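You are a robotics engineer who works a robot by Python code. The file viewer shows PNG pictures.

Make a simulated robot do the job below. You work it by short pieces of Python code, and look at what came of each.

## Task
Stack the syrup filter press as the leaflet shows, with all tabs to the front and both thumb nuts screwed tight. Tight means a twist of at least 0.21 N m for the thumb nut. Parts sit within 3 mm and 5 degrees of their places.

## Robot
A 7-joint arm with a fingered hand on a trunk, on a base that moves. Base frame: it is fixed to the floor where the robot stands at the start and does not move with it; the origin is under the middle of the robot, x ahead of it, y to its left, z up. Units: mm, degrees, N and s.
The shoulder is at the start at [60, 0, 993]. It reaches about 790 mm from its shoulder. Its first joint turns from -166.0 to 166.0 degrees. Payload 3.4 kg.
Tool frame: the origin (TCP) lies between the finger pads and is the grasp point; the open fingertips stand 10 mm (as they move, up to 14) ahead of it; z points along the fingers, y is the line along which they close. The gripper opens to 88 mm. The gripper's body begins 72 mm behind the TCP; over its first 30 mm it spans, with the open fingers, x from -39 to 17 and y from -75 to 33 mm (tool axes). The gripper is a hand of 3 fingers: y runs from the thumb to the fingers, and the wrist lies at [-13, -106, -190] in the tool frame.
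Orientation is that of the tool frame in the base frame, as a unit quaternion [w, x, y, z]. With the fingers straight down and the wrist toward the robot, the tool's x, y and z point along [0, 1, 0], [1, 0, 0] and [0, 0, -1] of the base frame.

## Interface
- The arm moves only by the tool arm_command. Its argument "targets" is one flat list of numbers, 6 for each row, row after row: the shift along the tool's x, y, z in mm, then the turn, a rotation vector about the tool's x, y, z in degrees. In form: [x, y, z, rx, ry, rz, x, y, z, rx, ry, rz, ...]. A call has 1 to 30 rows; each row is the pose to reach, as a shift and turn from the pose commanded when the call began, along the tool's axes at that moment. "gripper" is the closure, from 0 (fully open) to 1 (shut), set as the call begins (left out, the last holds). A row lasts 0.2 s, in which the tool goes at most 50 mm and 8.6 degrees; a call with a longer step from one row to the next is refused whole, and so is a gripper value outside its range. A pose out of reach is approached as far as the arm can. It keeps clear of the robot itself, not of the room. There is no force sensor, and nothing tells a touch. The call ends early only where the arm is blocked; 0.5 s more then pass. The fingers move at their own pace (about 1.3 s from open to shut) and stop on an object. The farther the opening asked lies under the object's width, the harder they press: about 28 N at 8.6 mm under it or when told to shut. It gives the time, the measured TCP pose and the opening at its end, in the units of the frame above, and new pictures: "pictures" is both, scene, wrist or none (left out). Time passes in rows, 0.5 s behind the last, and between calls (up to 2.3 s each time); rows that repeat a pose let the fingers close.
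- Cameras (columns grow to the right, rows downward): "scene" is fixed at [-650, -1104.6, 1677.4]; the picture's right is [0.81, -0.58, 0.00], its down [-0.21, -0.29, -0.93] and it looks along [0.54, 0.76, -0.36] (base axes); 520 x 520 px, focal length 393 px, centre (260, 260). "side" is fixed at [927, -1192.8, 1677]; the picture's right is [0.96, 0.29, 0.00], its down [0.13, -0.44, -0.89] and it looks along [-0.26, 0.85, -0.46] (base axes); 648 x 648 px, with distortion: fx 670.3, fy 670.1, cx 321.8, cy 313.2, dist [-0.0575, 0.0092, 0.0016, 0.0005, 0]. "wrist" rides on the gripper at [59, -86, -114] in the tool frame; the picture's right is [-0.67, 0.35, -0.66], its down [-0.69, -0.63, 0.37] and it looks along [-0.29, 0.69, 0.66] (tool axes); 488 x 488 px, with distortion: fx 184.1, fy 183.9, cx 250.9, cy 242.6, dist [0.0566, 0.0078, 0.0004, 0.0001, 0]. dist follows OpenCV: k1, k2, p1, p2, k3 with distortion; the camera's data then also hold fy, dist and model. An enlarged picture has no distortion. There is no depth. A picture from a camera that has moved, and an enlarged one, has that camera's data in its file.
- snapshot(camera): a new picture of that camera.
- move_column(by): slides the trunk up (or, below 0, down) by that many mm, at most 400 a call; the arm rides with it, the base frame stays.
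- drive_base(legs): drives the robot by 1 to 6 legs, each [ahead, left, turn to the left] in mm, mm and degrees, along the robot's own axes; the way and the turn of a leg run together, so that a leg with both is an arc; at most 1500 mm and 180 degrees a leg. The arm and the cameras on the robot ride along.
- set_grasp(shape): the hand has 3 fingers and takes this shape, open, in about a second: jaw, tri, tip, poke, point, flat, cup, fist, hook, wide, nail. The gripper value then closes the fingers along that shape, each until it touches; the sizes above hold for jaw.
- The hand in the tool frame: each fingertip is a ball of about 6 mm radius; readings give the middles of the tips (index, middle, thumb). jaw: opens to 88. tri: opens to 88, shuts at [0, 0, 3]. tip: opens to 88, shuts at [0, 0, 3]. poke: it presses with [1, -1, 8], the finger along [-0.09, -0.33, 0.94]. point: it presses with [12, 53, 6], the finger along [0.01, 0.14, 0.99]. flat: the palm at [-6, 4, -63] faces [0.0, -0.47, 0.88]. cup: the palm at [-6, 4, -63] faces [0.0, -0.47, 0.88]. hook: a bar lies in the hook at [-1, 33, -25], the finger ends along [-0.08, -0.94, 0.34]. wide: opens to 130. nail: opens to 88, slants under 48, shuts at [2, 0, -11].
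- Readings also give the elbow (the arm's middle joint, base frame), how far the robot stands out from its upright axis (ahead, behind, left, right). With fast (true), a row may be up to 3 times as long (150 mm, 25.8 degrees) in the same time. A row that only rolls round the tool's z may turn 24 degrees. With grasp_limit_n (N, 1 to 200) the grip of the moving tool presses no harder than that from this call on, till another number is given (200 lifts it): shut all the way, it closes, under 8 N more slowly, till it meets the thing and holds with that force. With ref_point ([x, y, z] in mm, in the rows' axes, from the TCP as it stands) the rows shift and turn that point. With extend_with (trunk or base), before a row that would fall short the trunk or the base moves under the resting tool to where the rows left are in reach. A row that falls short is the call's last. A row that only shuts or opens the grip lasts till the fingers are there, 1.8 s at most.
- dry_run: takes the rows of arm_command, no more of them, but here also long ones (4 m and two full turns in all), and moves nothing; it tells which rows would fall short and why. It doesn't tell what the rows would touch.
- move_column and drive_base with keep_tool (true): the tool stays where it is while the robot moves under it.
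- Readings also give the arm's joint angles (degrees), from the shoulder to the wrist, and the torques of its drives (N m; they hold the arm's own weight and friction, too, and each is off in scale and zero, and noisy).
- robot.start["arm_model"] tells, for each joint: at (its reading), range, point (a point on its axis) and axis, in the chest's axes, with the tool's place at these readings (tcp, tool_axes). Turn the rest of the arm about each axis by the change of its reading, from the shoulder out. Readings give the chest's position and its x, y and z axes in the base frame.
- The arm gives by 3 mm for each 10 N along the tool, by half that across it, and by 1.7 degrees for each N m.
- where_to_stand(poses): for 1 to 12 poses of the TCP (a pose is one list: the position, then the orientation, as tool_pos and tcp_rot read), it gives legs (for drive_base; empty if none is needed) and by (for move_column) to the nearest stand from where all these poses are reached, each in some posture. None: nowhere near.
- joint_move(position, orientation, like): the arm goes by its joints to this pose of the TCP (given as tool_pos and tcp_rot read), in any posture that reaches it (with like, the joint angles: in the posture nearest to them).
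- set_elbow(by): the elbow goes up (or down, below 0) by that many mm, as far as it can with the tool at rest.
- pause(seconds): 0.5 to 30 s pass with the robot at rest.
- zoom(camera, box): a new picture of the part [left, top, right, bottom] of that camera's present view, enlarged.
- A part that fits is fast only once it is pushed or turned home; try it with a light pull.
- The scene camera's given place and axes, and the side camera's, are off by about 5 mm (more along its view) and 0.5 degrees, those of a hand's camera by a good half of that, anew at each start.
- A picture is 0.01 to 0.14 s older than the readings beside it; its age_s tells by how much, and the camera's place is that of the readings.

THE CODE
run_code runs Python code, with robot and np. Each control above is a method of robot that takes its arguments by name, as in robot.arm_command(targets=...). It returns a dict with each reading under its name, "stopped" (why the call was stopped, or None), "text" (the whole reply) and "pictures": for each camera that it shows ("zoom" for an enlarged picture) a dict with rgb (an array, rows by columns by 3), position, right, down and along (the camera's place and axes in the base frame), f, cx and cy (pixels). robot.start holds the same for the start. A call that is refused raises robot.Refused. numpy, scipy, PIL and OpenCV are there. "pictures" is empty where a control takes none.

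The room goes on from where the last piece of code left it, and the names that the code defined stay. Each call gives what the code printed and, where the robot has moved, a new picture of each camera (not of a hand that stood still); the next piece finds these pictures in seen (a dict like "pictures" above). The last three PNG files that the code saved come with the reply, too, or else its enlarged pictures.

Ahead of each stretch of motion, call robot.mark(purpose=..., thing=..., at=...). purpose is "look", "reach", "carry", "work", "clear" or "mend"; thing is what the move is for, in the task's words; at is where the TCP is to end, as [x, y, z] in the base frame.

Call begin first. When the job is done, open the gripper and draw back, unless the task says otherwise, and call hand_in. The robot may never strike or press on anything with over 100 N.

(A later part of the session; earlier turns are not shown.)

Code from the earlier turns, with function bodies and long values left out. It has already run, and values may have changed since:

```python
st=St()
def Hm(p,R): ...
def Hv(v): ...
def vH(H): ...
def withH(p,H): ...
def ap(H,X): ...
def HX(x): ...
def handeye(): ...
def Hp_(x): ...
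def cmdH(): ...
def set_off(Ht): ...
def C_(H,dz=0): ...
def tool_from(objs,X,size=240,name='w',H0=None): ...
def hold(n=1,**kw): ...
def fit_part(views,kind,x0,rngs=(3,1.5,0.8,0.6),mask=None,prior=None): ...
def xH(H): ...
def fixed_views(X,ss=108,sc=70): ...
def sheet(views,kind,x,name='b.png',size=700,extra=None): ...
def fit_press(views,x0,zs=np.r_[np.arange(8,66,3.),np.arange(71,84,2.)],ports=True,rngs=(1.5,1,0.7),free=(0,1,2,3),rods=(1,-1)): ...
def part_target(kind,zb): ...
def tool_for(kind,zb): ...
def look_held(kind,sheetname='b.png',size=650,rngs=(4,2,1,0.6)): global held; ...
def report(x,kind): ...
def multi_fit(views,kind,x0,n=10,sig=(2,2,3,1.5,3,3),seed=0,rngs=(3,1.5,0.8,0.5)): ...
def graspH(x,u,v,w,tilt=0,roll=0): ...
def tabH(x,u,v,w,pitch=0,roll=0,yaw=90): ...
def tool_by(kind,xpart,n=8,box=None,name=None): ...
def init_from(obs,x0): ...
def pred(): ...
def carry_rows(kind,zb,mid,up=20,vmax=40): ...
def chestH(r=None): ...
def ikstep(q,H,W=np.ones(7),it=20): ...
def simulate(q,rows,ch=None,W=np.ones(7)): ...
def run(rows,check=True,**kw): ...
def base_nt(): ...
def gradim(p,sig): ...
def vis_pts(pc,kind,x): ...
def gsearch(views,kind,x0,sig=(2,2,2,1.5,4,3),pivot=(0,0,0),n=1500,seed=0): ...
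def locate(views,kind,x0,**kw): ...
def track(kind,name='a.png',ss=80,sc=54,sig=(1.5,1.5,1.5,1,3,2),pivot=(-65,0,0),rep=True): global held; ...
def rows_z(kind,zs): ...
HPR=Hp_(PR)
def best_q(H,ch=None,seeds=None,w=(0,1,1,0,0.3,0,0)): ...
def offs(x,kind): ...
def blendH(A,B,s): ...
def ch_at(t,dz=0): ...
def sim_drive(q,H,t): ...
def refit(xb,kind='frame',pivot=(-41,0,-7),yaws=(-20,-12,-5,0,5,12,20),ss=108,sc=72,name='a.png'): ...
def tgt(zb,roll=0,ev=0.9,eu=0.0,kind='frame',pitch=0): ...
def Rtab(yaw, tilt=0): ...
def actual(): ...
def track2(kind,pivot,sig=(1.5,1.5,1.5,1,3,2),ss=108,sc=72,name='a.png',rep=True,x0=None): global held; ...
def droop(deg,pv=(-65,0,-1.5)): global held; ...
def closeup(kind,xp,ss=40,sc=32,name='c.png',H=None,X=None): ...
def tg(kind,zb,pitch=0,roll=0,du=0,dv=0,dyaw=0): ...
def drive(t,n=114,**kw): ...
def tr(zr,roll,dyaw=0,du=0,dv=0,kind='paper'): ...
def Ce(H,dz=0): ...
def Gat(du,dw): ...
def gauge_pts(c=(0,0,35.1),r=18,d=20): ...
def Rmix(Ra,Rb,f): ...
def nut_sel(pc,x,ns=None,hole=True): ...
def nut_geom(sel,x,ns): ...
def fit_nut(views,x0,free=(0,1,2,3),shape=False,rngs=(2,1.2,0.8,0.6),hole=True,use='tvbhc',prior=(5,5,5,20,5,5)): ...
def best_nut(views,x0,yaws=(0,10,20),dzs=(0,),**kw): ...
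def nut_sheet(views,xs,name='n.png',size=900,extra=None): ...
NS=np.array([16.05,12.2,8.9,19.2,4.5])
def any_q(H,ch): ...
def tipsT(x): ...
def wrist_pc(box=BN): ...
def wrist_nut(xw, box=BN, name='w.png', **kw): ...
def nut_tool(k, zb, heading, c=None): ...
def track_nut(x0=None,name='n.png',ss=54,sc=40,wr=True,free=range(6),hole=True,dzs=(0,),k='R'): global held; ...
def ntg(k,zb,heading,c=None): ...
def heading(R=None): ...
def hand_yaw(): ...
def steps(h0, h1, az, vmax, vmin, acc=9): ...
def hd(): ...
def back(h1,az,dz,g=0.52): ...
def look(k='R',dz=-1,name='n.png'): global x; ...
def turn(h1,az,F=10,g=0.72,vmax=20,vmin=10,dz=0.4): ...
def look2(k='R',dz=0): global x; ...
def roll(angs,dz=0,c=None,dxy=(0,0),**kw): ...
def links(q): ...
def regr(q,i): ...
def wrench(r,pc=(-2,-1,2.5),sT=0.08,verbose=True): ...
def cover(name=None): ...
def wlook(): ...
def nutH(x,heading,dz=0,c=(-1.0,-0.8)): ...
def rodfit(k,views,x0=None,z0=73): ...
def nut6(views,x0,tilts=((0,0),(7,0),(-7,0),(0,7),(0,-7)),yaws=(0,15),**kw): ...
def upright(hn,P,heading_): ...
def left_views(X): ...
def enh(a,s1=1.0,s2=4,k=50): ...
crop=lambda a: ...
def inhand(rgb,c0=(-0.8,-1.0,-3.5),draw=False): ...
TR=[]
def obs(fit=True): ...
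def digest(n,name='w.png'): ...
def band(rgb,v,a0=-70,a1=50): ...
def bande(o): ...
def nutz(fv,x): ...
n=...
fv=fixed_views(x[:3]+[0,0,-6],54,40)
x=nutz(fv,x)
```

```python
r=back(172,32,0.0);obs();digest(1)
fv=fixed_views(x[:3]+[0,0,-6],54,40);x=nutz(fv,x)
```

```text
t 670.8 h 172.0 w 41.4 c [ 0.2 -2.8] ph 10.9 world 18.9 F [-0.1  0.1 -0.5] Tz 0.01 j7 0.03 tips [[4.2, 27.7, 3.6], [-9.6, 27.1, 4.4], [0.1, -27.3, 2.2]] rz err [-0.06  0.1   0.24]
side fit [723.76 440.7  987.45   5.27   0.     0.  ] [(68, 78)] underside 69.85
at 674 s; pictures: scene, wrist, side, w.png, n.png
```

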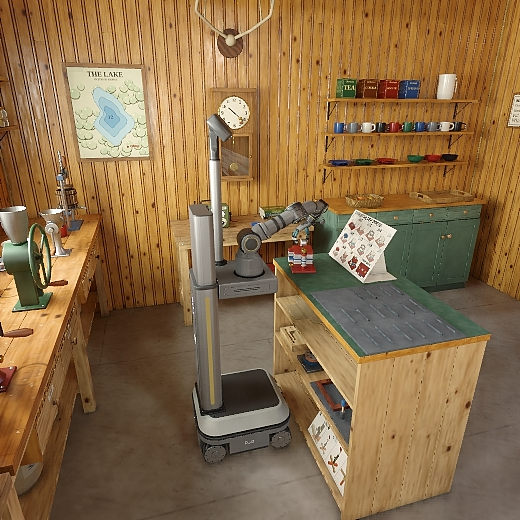

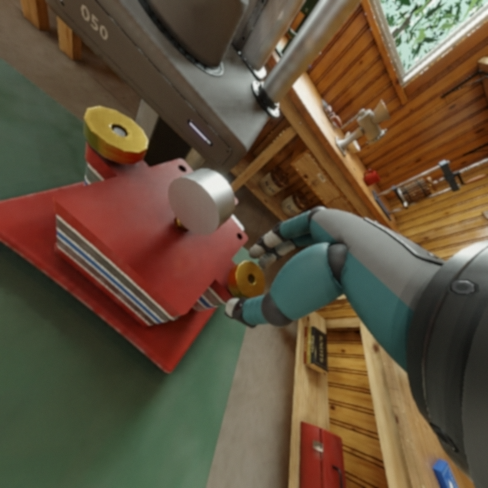

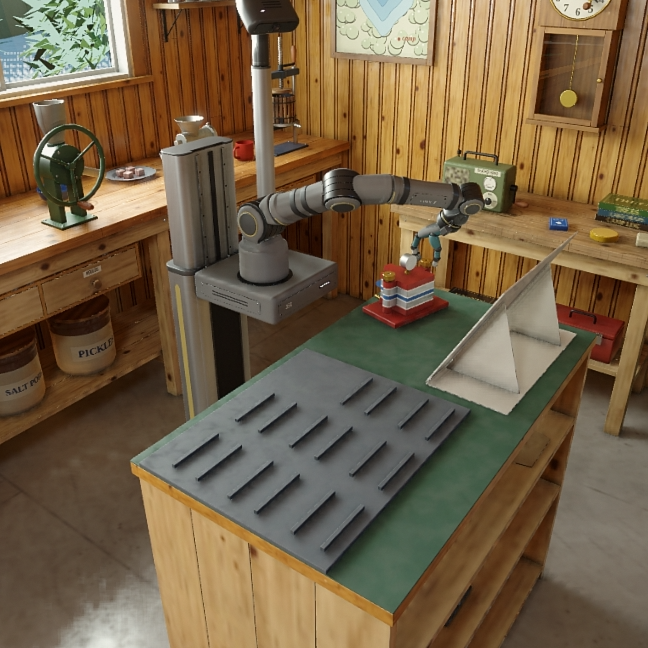

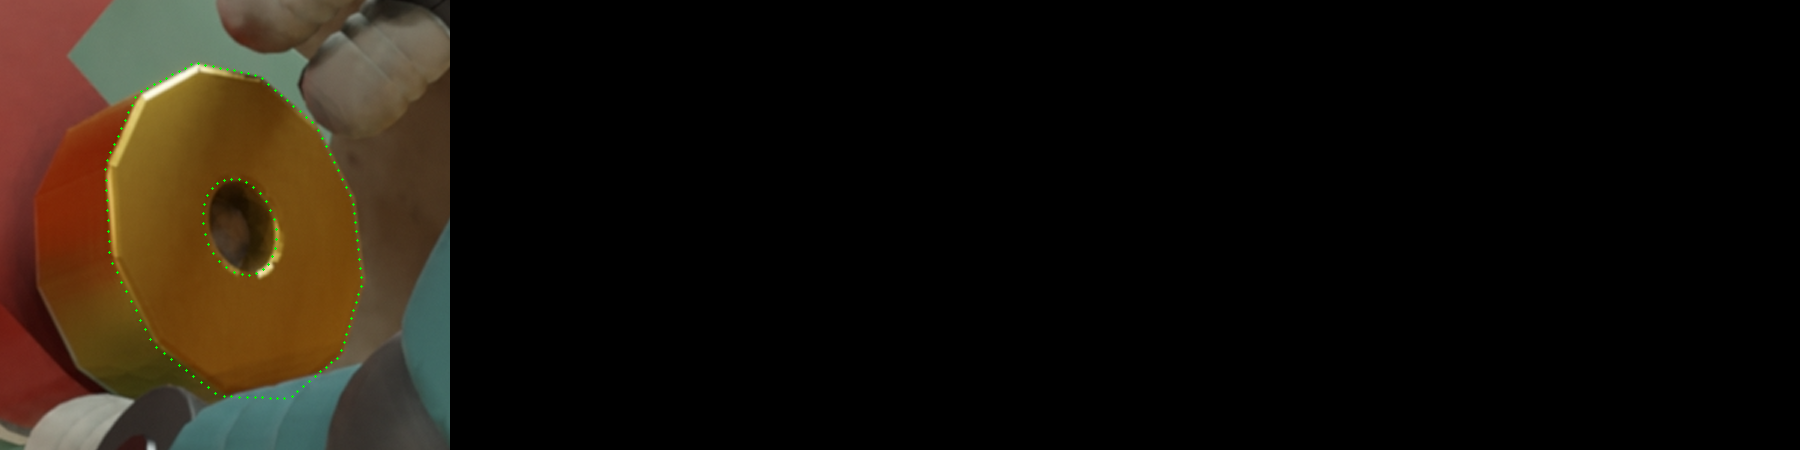

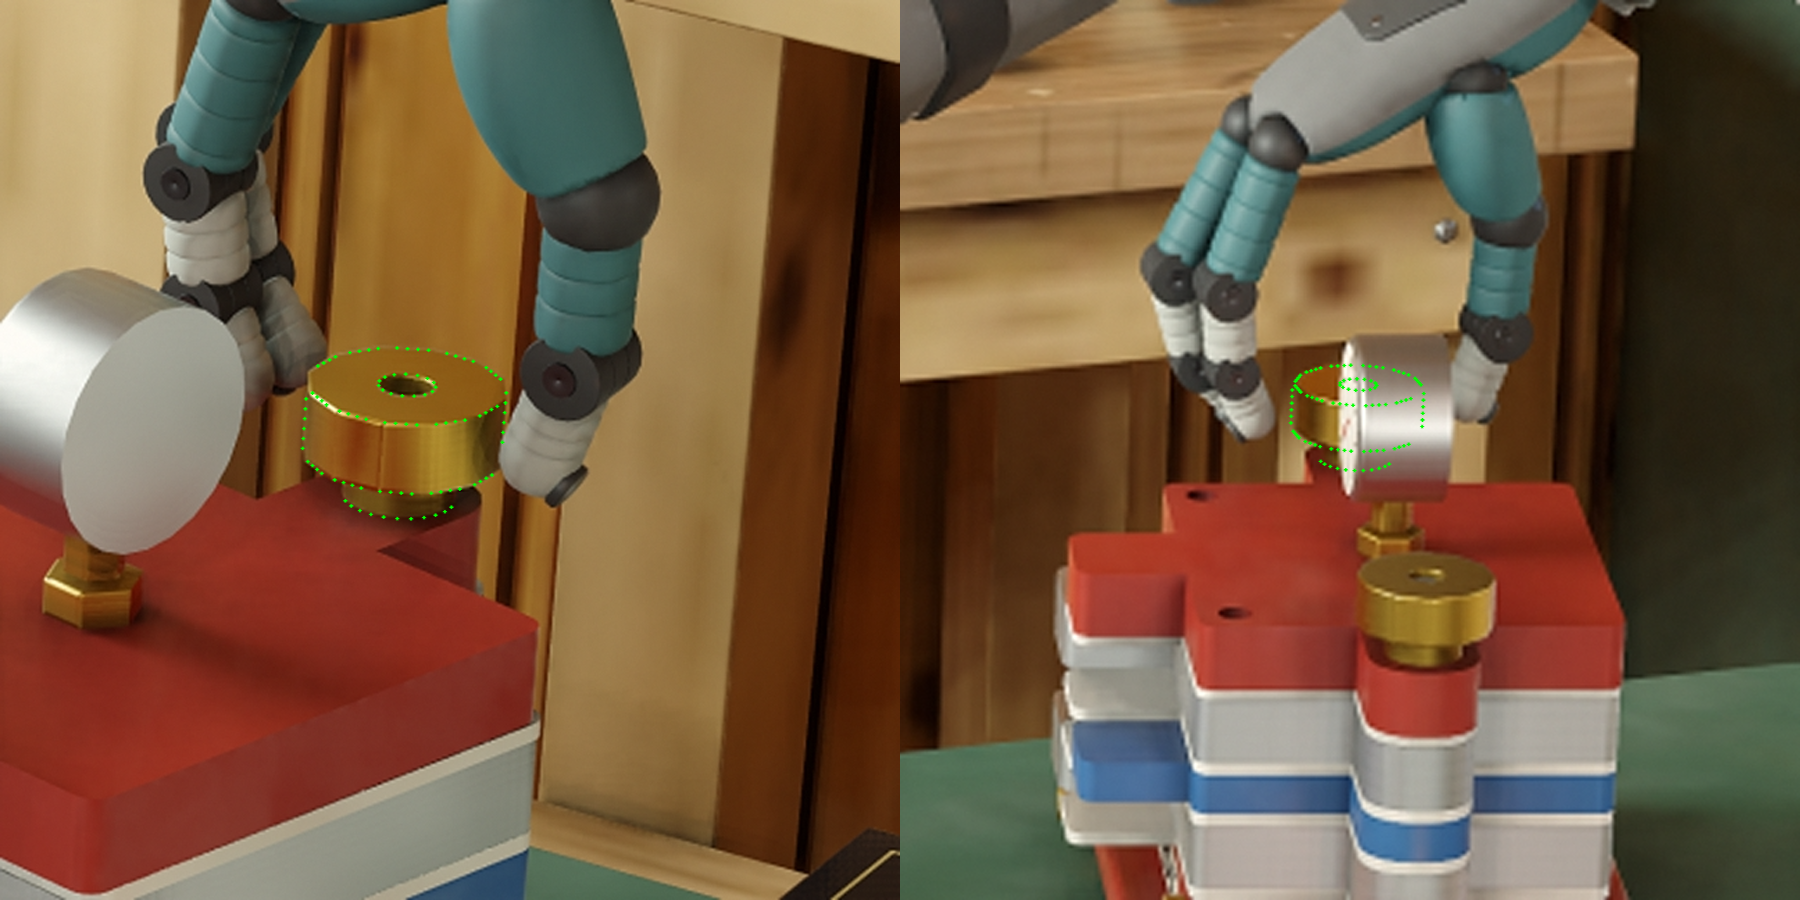

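```python
for dz in(-1,0,1):
    xw,q,pcw=wrist_nut(x+[0,0,dz,0,0,0],name=None,yaws=(0,));print(tipsT(xw),q,xw)
print(st.cp,st.p,actual()[:3,3],tipsT(x),st.r['joint angles'])
for o in TR: print(o['h'],o['r']['tool_pos'],o['r']['joint angles'],o['r']['trunk travel left (down, up)'])
```

```text
[-0.37 -2.34 -3.22] [(55, 75)] [724.65 440.45 987.12  11.71   0.     0.  ]
[-0.24 -2.5  -3.49] [(56, 75)] [724.73 440.26 987.39  12.72   0.     0.  ]
[-0.22 -2.52 -3.52] [(58, 75)] [724.74 440.23 987.42  12.85   0.     0.  ]
[721.79 443.51 982.48] [721.7 444.4 982.9] [722.4 441.2 983.9] [-0.18 -1.43 -3.55] [1.9, 61.0, 58.4, 62.0, -18.5, 101.0, -123.7]
172.0 [722.7, 443.0, 984.7] [2.2, 62.4, 60.7, 60.8, -20.3, 102.3, -122.7] [-568.0, 22.0]
126.99999999999999 [721.8, 444.6, 985.8] [20.0, 50.0, 61.2, 85.2, -5.5, 69.9, -93.5] [-568.0, 22.0]
111.99999999999999 [721.2, 443.8, 984.9] [25.2, 44.4, 61.4, 94.0, -1.0, 57.7, -84.9] [-568.0, 22.0]
61.99999999999997 [722.6, 446.0, 984.9] [28.9, 19.9, 58.1, 117.3, 13.7, 22.6, -50.2] [-568.0, 22.0]
16.99999999999997 [723.1, 446.4, 984.6] [-28.4, 7.3, 8.7, 123.0, -42.5, 19.1, 56.6] [-568.0, 22.0]
-28.000000000000032 [723.9, 444.0, 982.4] [-41.3, 17.3, 5.9, 109.6, -48.4, 53.6, 104.8] [-568.0, 22.0]
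-73.00000000000004 [723.5, 444.0, 982.3] [-44.8, 33.4, 2.3, 85.4, -32.7, 83.6, 130.3] [-568.0, 22.0]
-115.00000000000004 [721.8, 443.9, 984.3] [-42.1, 46.9, -2.3, 63.0, -13.5, 104.1, 155.5] [-568.0, 22.0]
172.00000000000003 [721.7, 444.4, 982.9] [1.9, 61.0, 58.4, 62.0, -18.5, 101.0, -123.7] [-568.0, 22.0]
at 679 s; pictures: 1197_zoom.png, 1198_zoom.png, 1199_zoom.png
```

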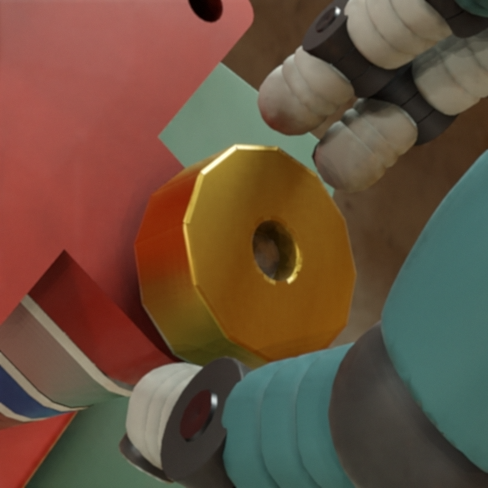

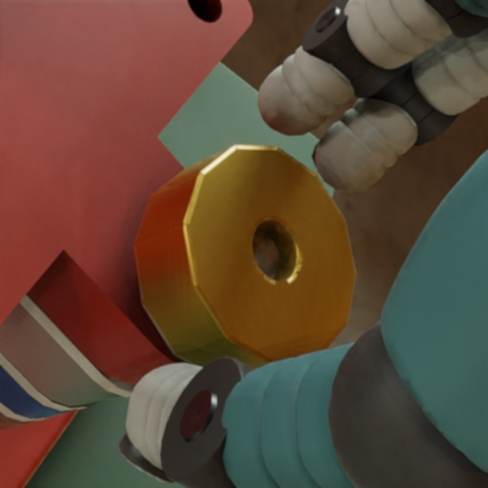

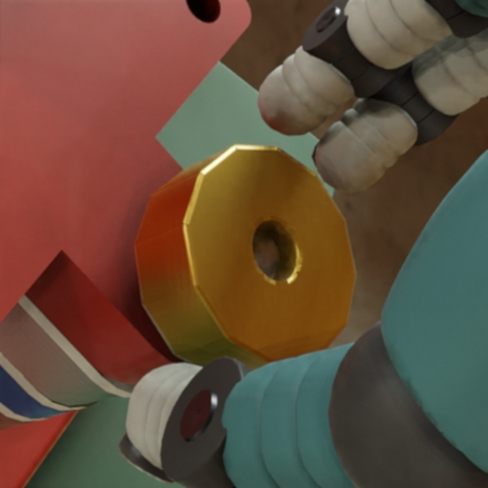

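```python
r=roll([0,0,8,22,36,45],dz=0.2,dxy=(0.2,-1.0),gripper=0.80,grasp_limit_n=200);obs()
v0,_,_=inhand(TR[-1]['rgb']);n=2
if abs(r['fingertips'][2][0])<4.5:
    r=roll([15]);obs();n+=1
fv=fixed_views(x[:3]+[0,0,-6],54,40)
digest(n);x=nutz(fv,x)
```

```text
t 670.8 h 172.0 w 41.4 c [ 0.2 -2.8] ph 10.9 world 18.9 F [-0.1  0.1 -0.5] Tz 0.01 j7 0.03 tips [[4.2, 27.7, 3.6], [-9.6, 27.1, 4.4], [0.1, -27.3, 2.2]] rz err [-0.06  0.1   0.24]
t 684.0 h 127.0 w 20.8 c [ 1.1 -1. ] ph 23.4 world 16.4 F [-0.3 -0.9  0.5] Tz 0.0 j7 -0.02 tips [[5.8, 16.7, 2.9], [-9.8, 15.3, 3.4], [-0.4, -17.3, 2.3]] rz err [0.23 0.04 0.41]
t 687.0 h 112.0 w 16.8 c [-0.2  0. ] ph 21.3 world 29.3 F [-1.7  1.1  0. ] Tz 0.05 j7 -0.02 tips [[4.8, 13.6, 3.2], [-8.8, 13.4, 3.7], [-1.4, -17.6, 3.0]] rz err [ 0.11  0.   -0.09]
side fit [723.57 440.7  987.5   24.47   0.     0.  ] [(44, 82)] underside 69.91
at 689 s; pictures: scene, wrist, side, w.png, n.png
```

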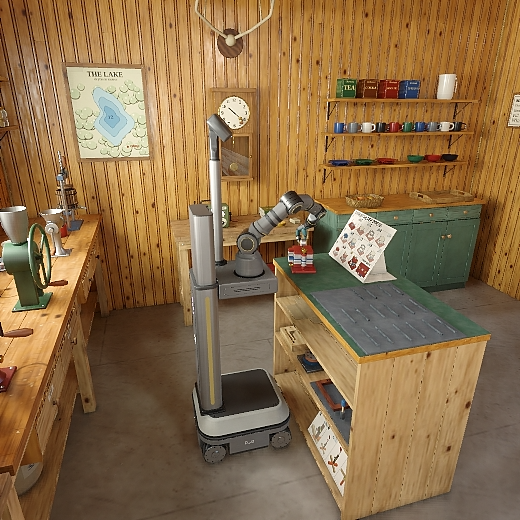

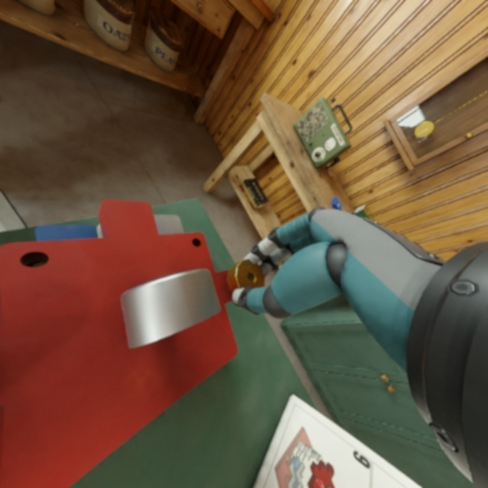

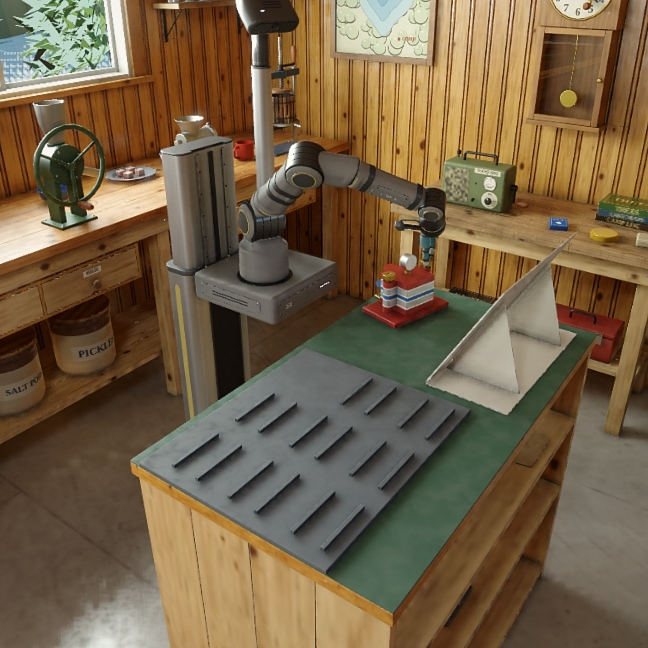

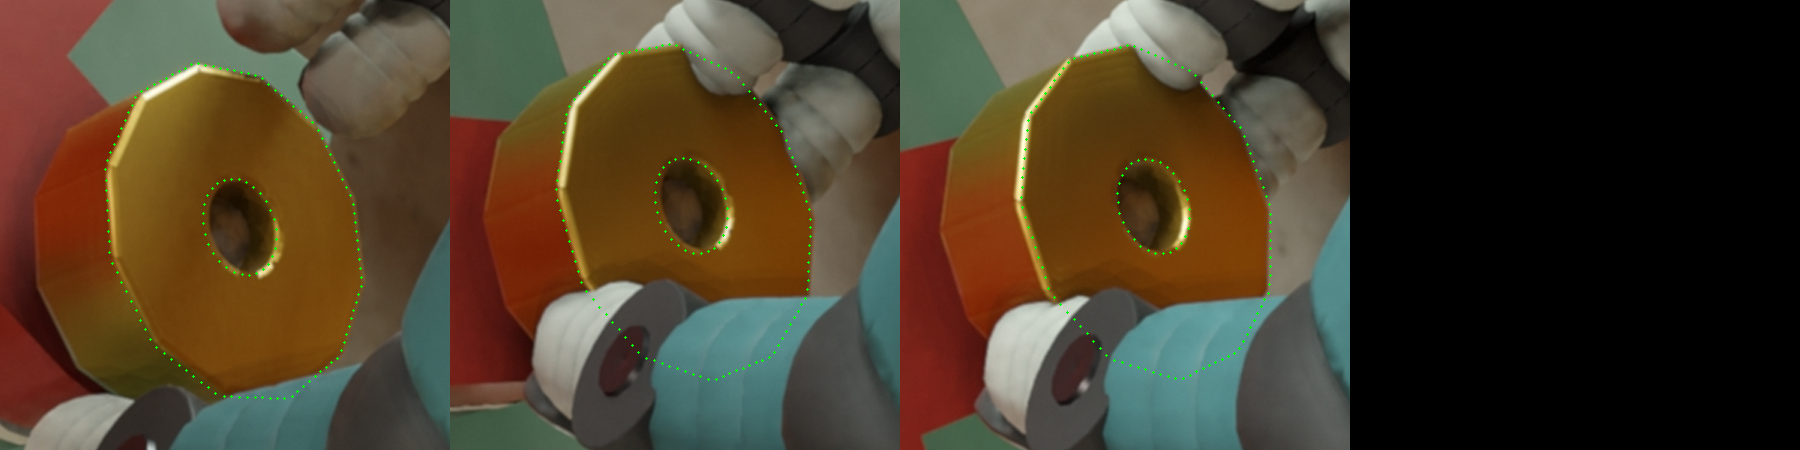

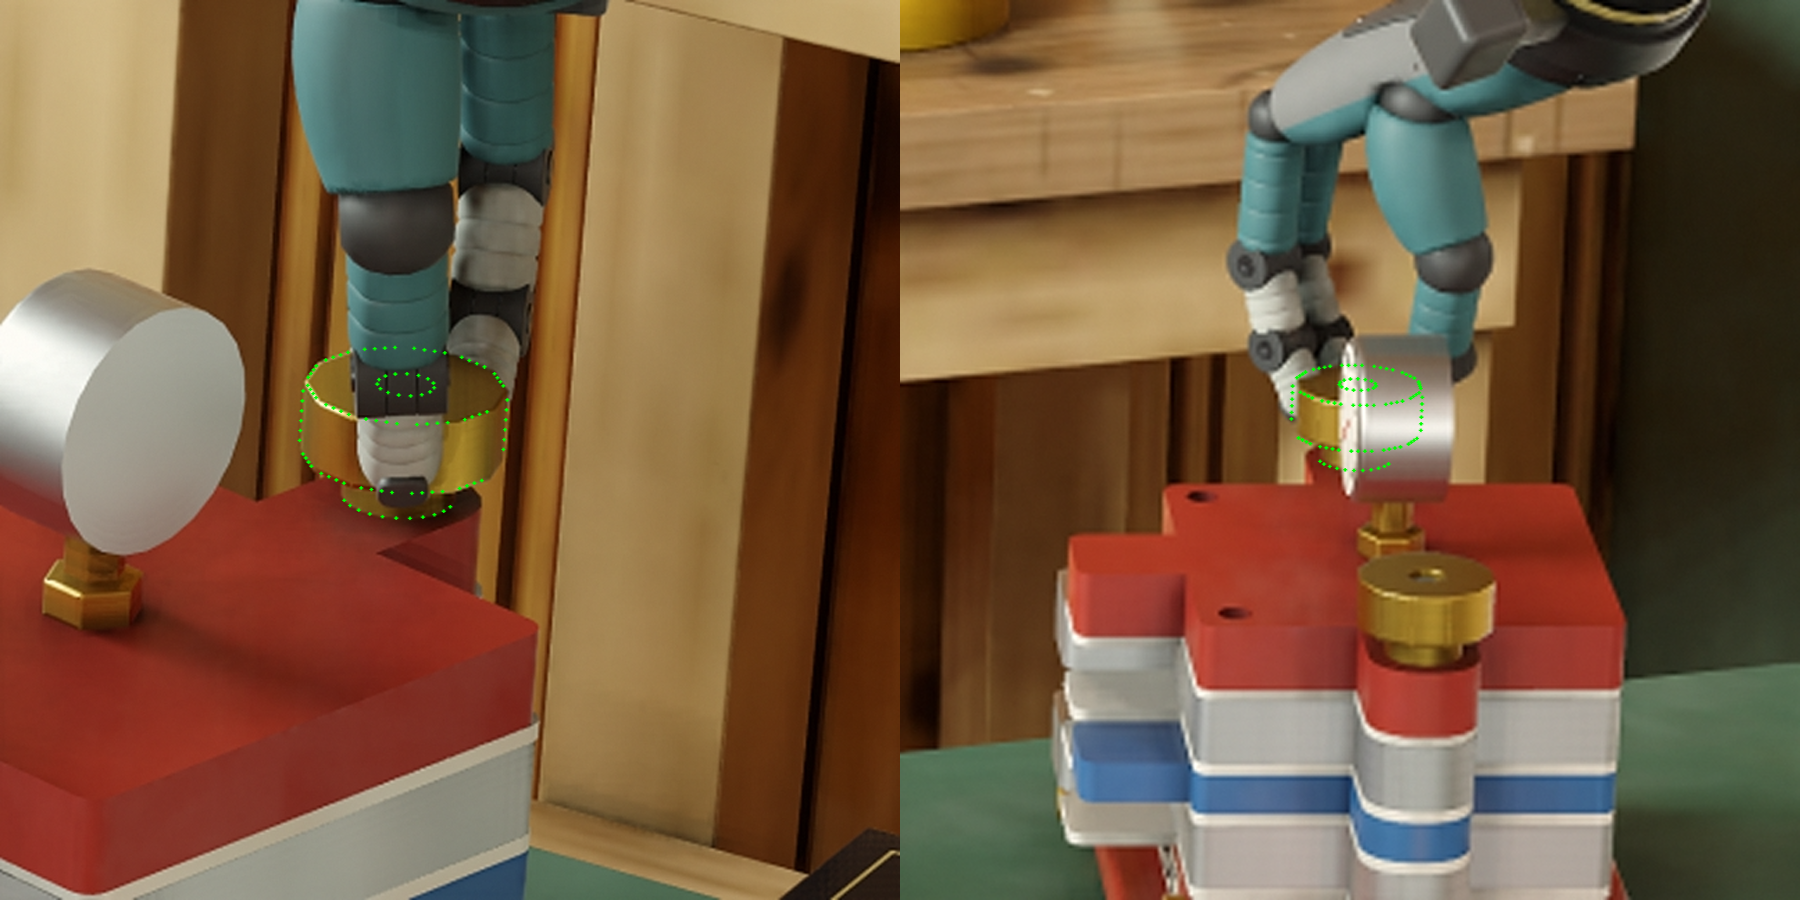

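```python
n=1;ph=TR[-1]['v'][3]
for seg in ([10,24,37,45],[8,17,27,37,45],[9,20,33,45]):
    r=roll(seg,dz=0.1);obs();n+=1
    v,_,_=inhand(TR[-1]['rgb']);d=(v[3]-ph+15)%30-15;ph=v[3]
    if abs(d)>6 or abs(r['fingertips'][2][0])>4.5: break
fv=fixed_views(x[:3]+[0,0,-6],54,40)
digest(n);x=nutz(fv,x)
```

```text
t 687.0 h 112.0 w 16.8 c [-0.2  0. ] ph 21.3 world 29.3 F [-1.7  1.1  0. ] Tz 0.05 j7 -0.02 tips [[4.8, 13.6, 3.2], [-8.8, 13.4, 3.7], [-1.4, -17.6, 3.0]] rz err [ 0.11  0.   -0.09]
t 693.7 h 67.0 w 15.6 c [ 1.8 -2.2] ph 16.9 world 9.9 F [-1.3  1.8 -0.5] Tz 0.09 j7 -0.05 tips [[4.8, 14.8, 4.1], [-10.5, 13.6, 3.8], [-1.4, -18.0, 2.9]] rz err [-0.17  0.19  0.37]
t 695.4 h 22.0 w 16.2 c [ 0.5 -1.3] ph 14.5 world 22.5 F [-0.7 -1.5  1.1] Tz -0.13 j7 0.13 tips [[4.8, 14.8, 4.1], [-8.4, 12.9, 3.7], [-2.3, -17.7, 2.8]] rz err [ 0.41 -0.07  0.39]
t 696.8 h -23.0 w 16.0 c [ 0.7 -3.3] ph 11.6 world 4.6 F [-3.  -0.6  0.2] Tz -0.11 j7 0.17 tips [[4.8, 14.8, 4.1], [-8.4, 12.9, 3.7], [-3.3, -19.6, 2.9]] rz err [-0.21 -0.09  0.12]
side fit [723.9  440.7  986.79  20.09   0.     0.  ] [(58, 82)] underside 69.19
at 697 s; pictures: scene, wrist, side, w.png, n.png
```

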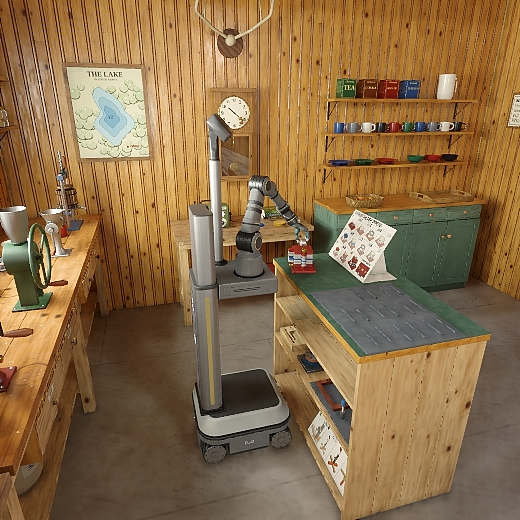

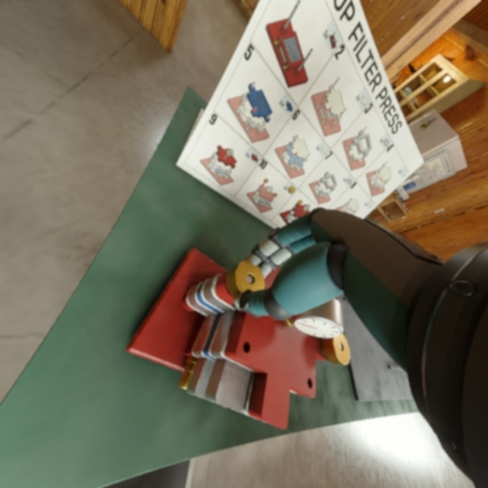

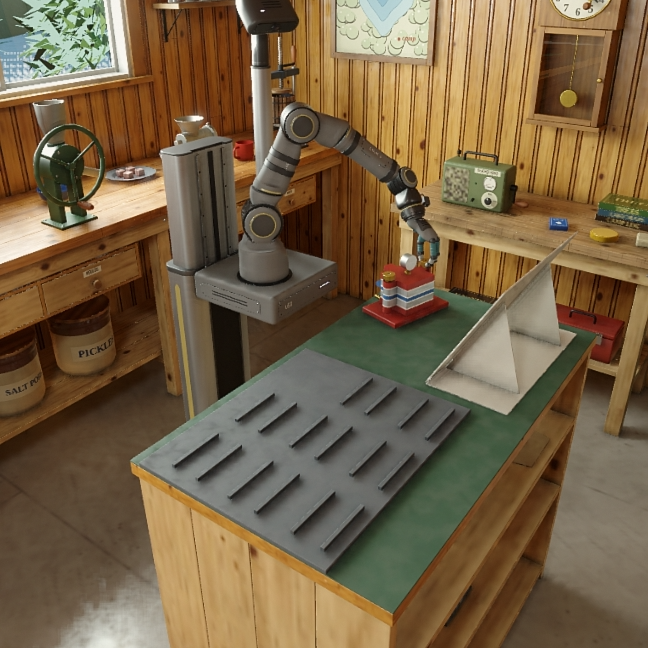

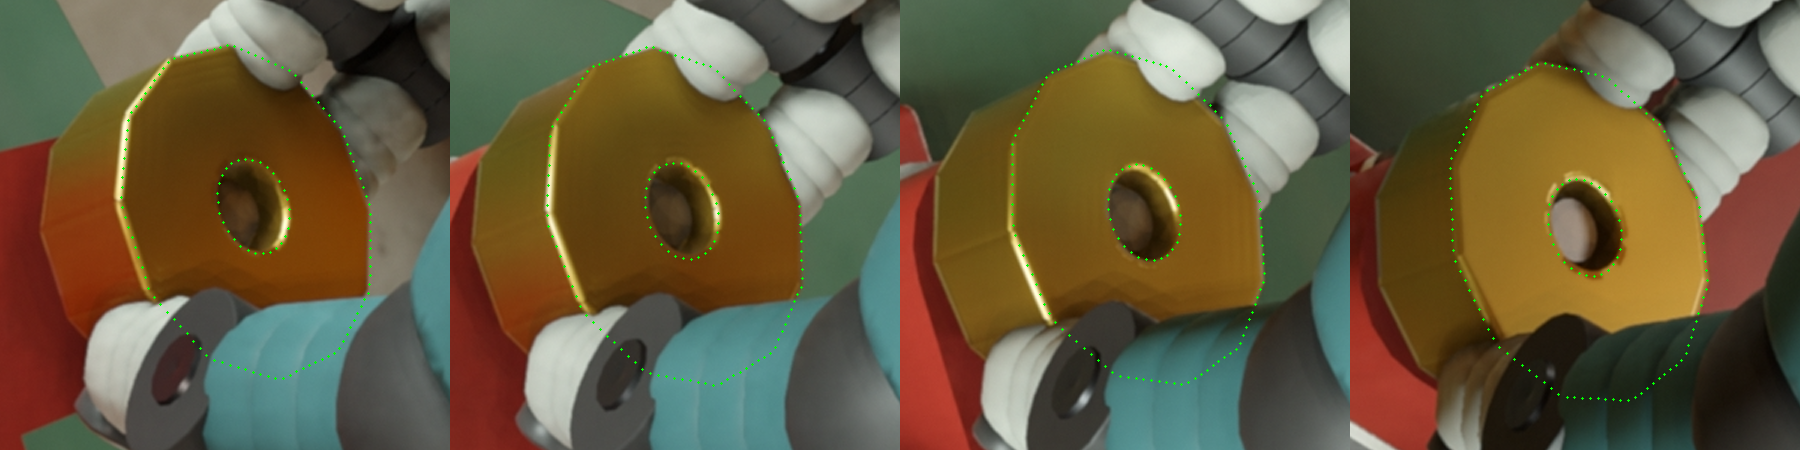

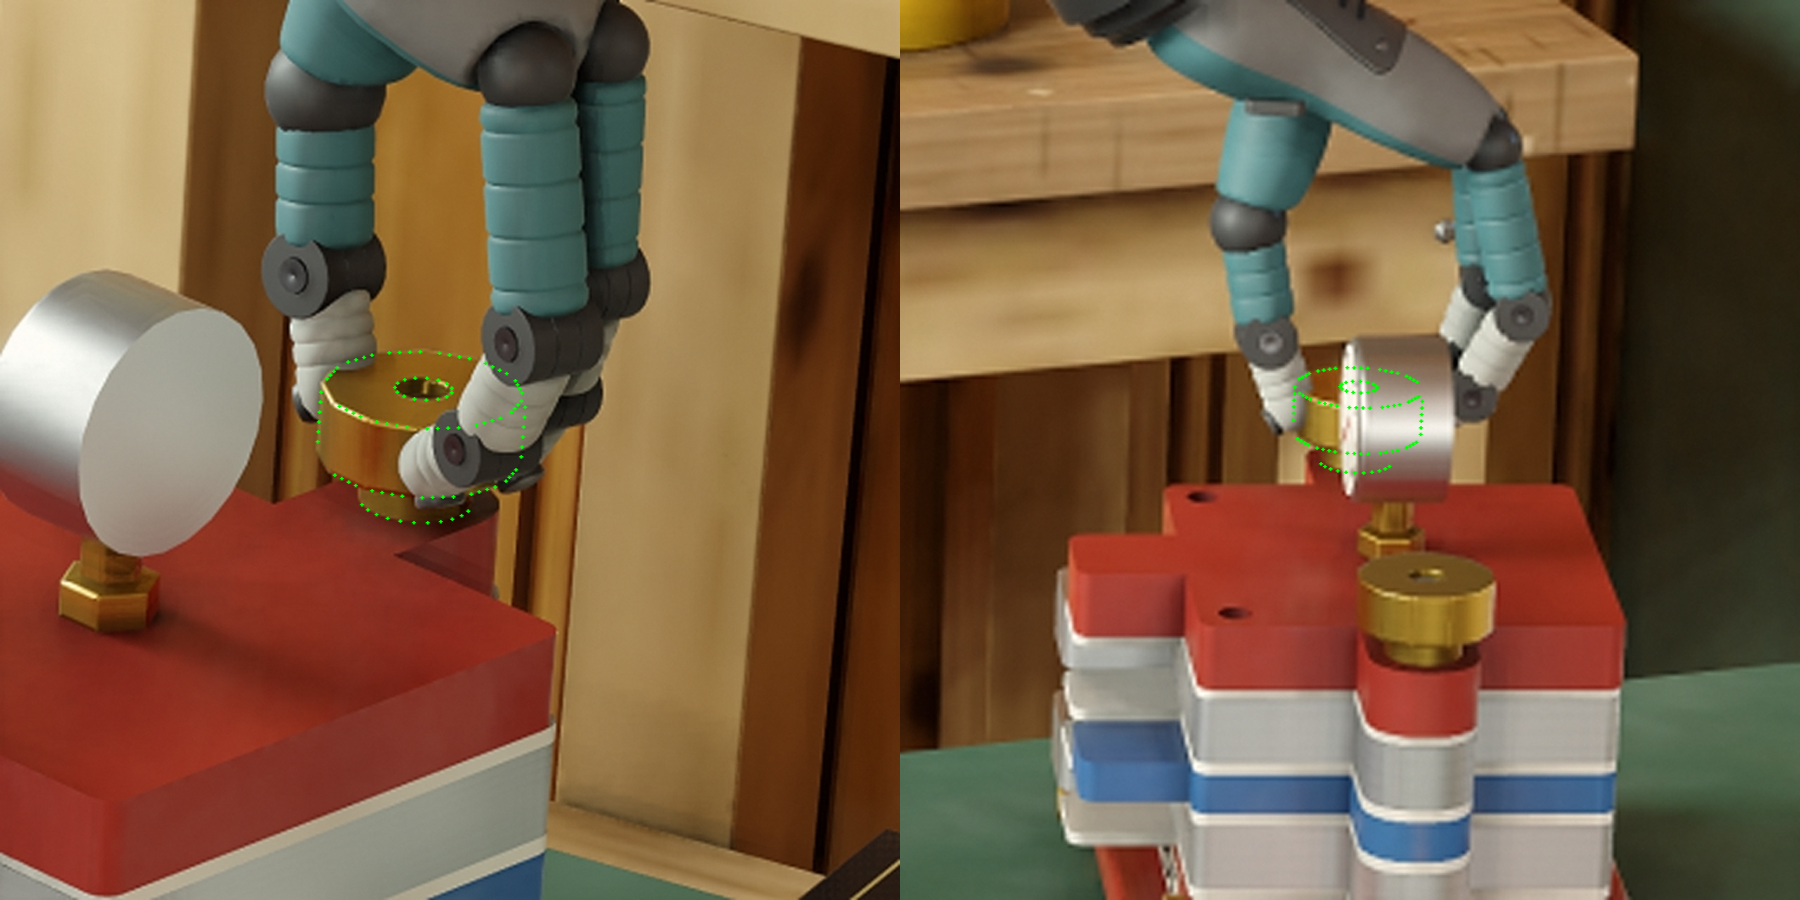

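```python
n=1;ph=TR[-1]['v'][3]
for i,seg in enumerate(([10,22],[11,22])):
    r=roll(seg,dz=0.1,dxy=(0.6,-0.7) if i==0 else (0,0));obs();n+=1
    v,_,_=inhand(TR[-1]['rgb']);d=(v[3]-ph+15)%30-15;ph=v[3]
    if abs(d)>6 or abs(r['fingertips'][2][0])>5: break
fv=fixed_views(x[:3]+[0,0,-6],54,40)
digest(n);x=nutz(fv,x)
```

```text
t 696.8 h -23.0 w 16.0 c [ 0.7 -3.3] ph 11.6 world 4.6 F [-3.  -0.6  0.2] Tz -0.11 j7 0.17 tips [[4.8, 14.8, 4.1], [-8.4, 12.9, 3.7], [-3.3, -19.6, 2.9]] rz err [-0.21 -0.09  0.12]
t 697.7 h -45.0 w 16.7 c [-0.6 -2.2] ph 7.1 world 22.1 F [-0.5  0.9  0.3] Tz -0.12 j7 0.07 tips [[4.8, 14.8, 4.1], [-9.4, 13.9, 4.3], [-1.4, -19.0, 3.2]] rz err [ 0.14 -0.09  0.01]
t 698.5 h -67.0 w 16.9 c [-1.8 -1.8] ph 26.0 world 3.0 F [ 2.6  1.4 -0.8] Tz -0.18 j7 -0.06 tips [[4.8, 14.8, 4.1], [-9.1, 15.0, 3.5], [-0.8, -19.2, 3.5]] rz err [-0.    0.11  0.11]
side fit [724.   440.7  986.96  19.27   0.     0.  ] [(46, 82)] underside 69.36
at 698 s; pictures: scene, wrist, side, w.png, n.png
```

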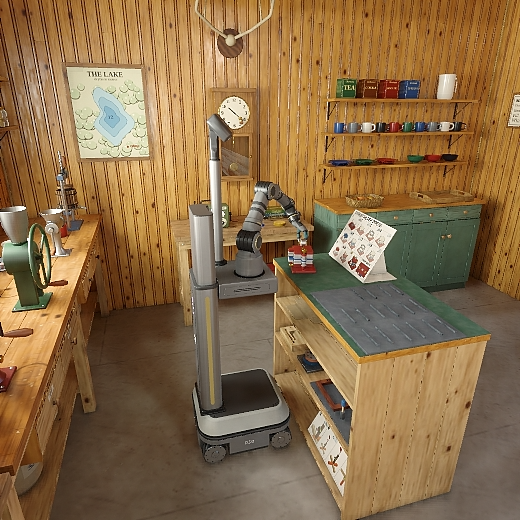

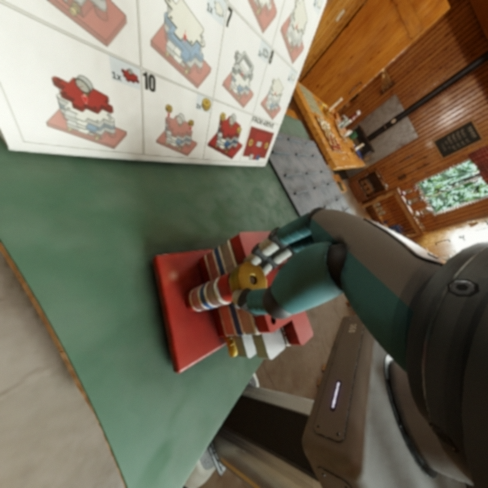

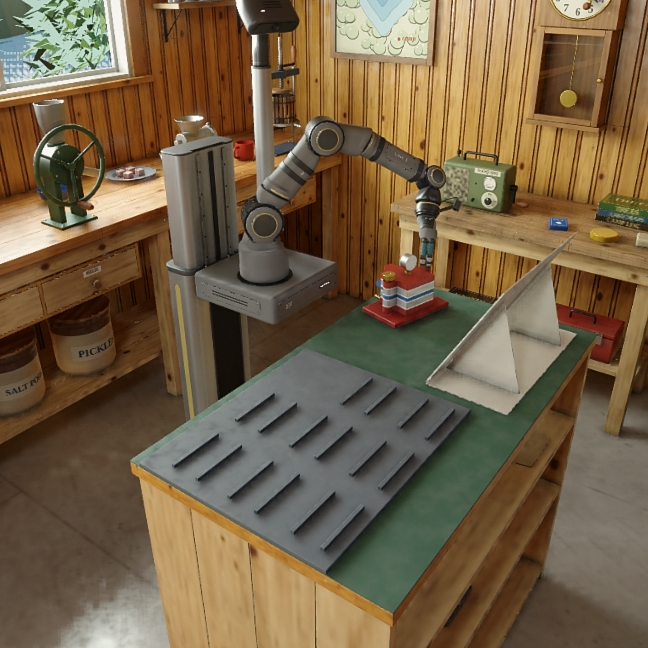

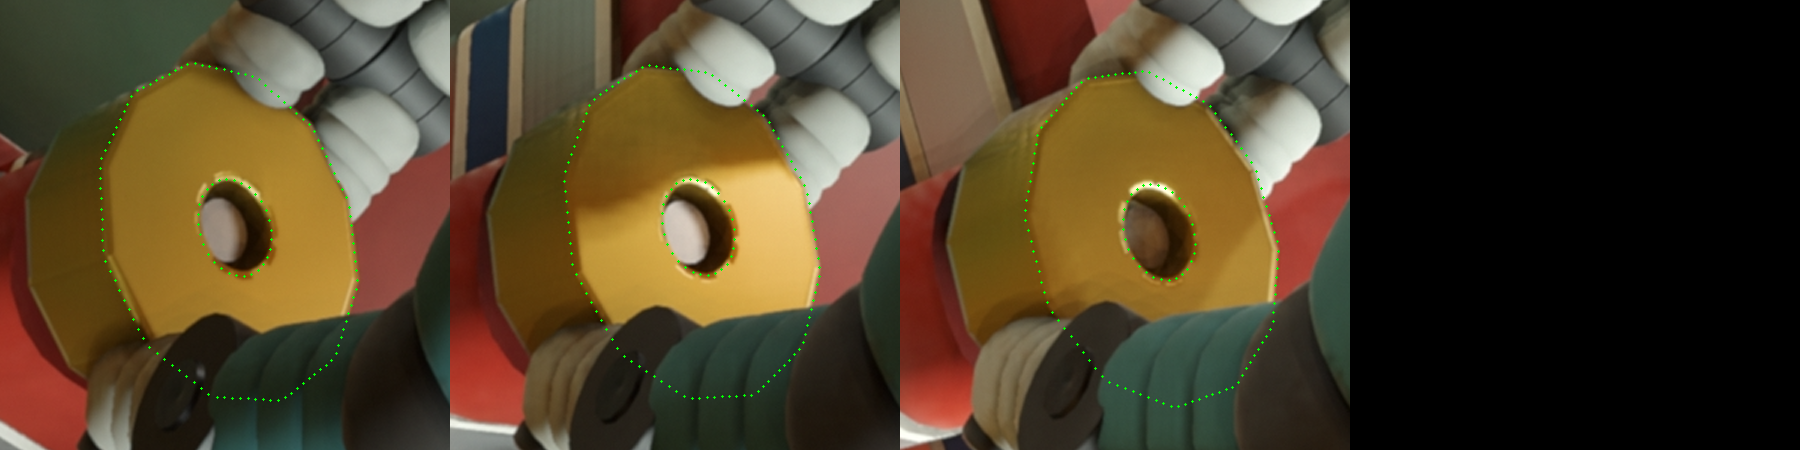

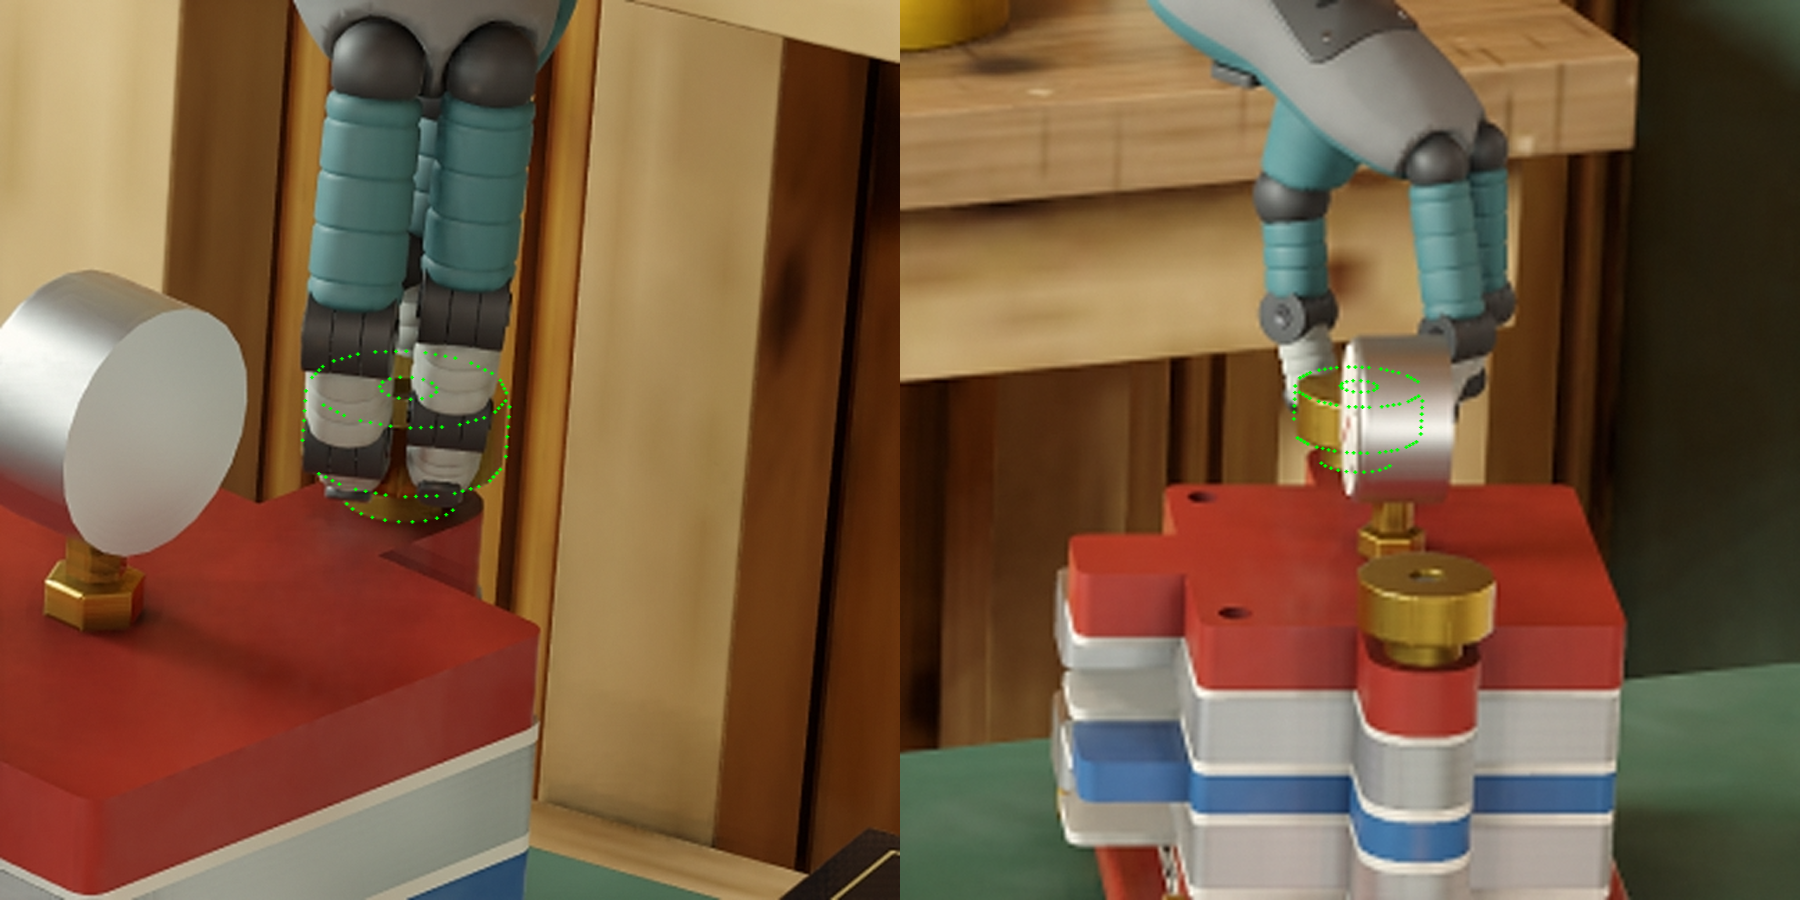

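```python
n=1
for i,seg in enumerate(([16],[16],[16])):
    r=roll(seg,dz=0.05,dxy=(-0.3,-0.3) if i==0 else (0,0));obs();n+=1
    if abs(r['fingertips'][2][0])>5: break
fv=fixed_views(x[:3]+[0,0,-6],54,40)
digest(n);x=nutz(fv,x)
```

```text
t 698.5 h -67.0 w 16.9 c [-1.8 -1.8] ph 26.0 world 3.0 F [ 2.6  1.4 -0.8] Tz -0.18 j7 -0.06 tips [[4.8, 14.8, 4.1], [-9.1, 15.0, 3.5], [-0.8, -19.2, 3.5]] rz err [-0.    0.11  0.11]
t 699.3 h -83.0 w 17.0 c [-1.7 -1.9] ph 22.9 world 15.9 F [4.1 1.2 0.1] Tz -0.19 j7 -0.11 tips [[4.8, 14.8, 4.1], [-8.5, 15.9, 4.3], [-0.8, -19.2, 3.5]] rz err [ 0.11 -0.01  0.18]
t 699.9 h -99.0 w 16.9 c [-0.  -1.5] ph 7.3 world 16.3 F [-0.1  1.6 -0.4] Tz -0.2 j7 0.02 tips [[5.6, 15.1, 4.1], [-8.7, 15.2, 3.7], [-1.5, -19.5, 3.1]] rz err [-0.33  0.08  0.01]
t 700.5 h -115.0 w 16.9 c [-0.3 -1.4] ph 19.1 world 14.1 F [ 0.1  2.4 -0.4] Tz -0.31 j7 0.1 tips [[5.6, 15.1, 4.1], [-8.7, 15.2, 3.7], [-4.7, -18.6, 3.3]] rz err [-0.21  0.09 -0.18]
side fit [723.96 440.7  986.74   8.54   0.     0.  ] [(60, 78)] underside 69.15
at 700 s; pictures: scene, wrist, side, w.png, n.png
```

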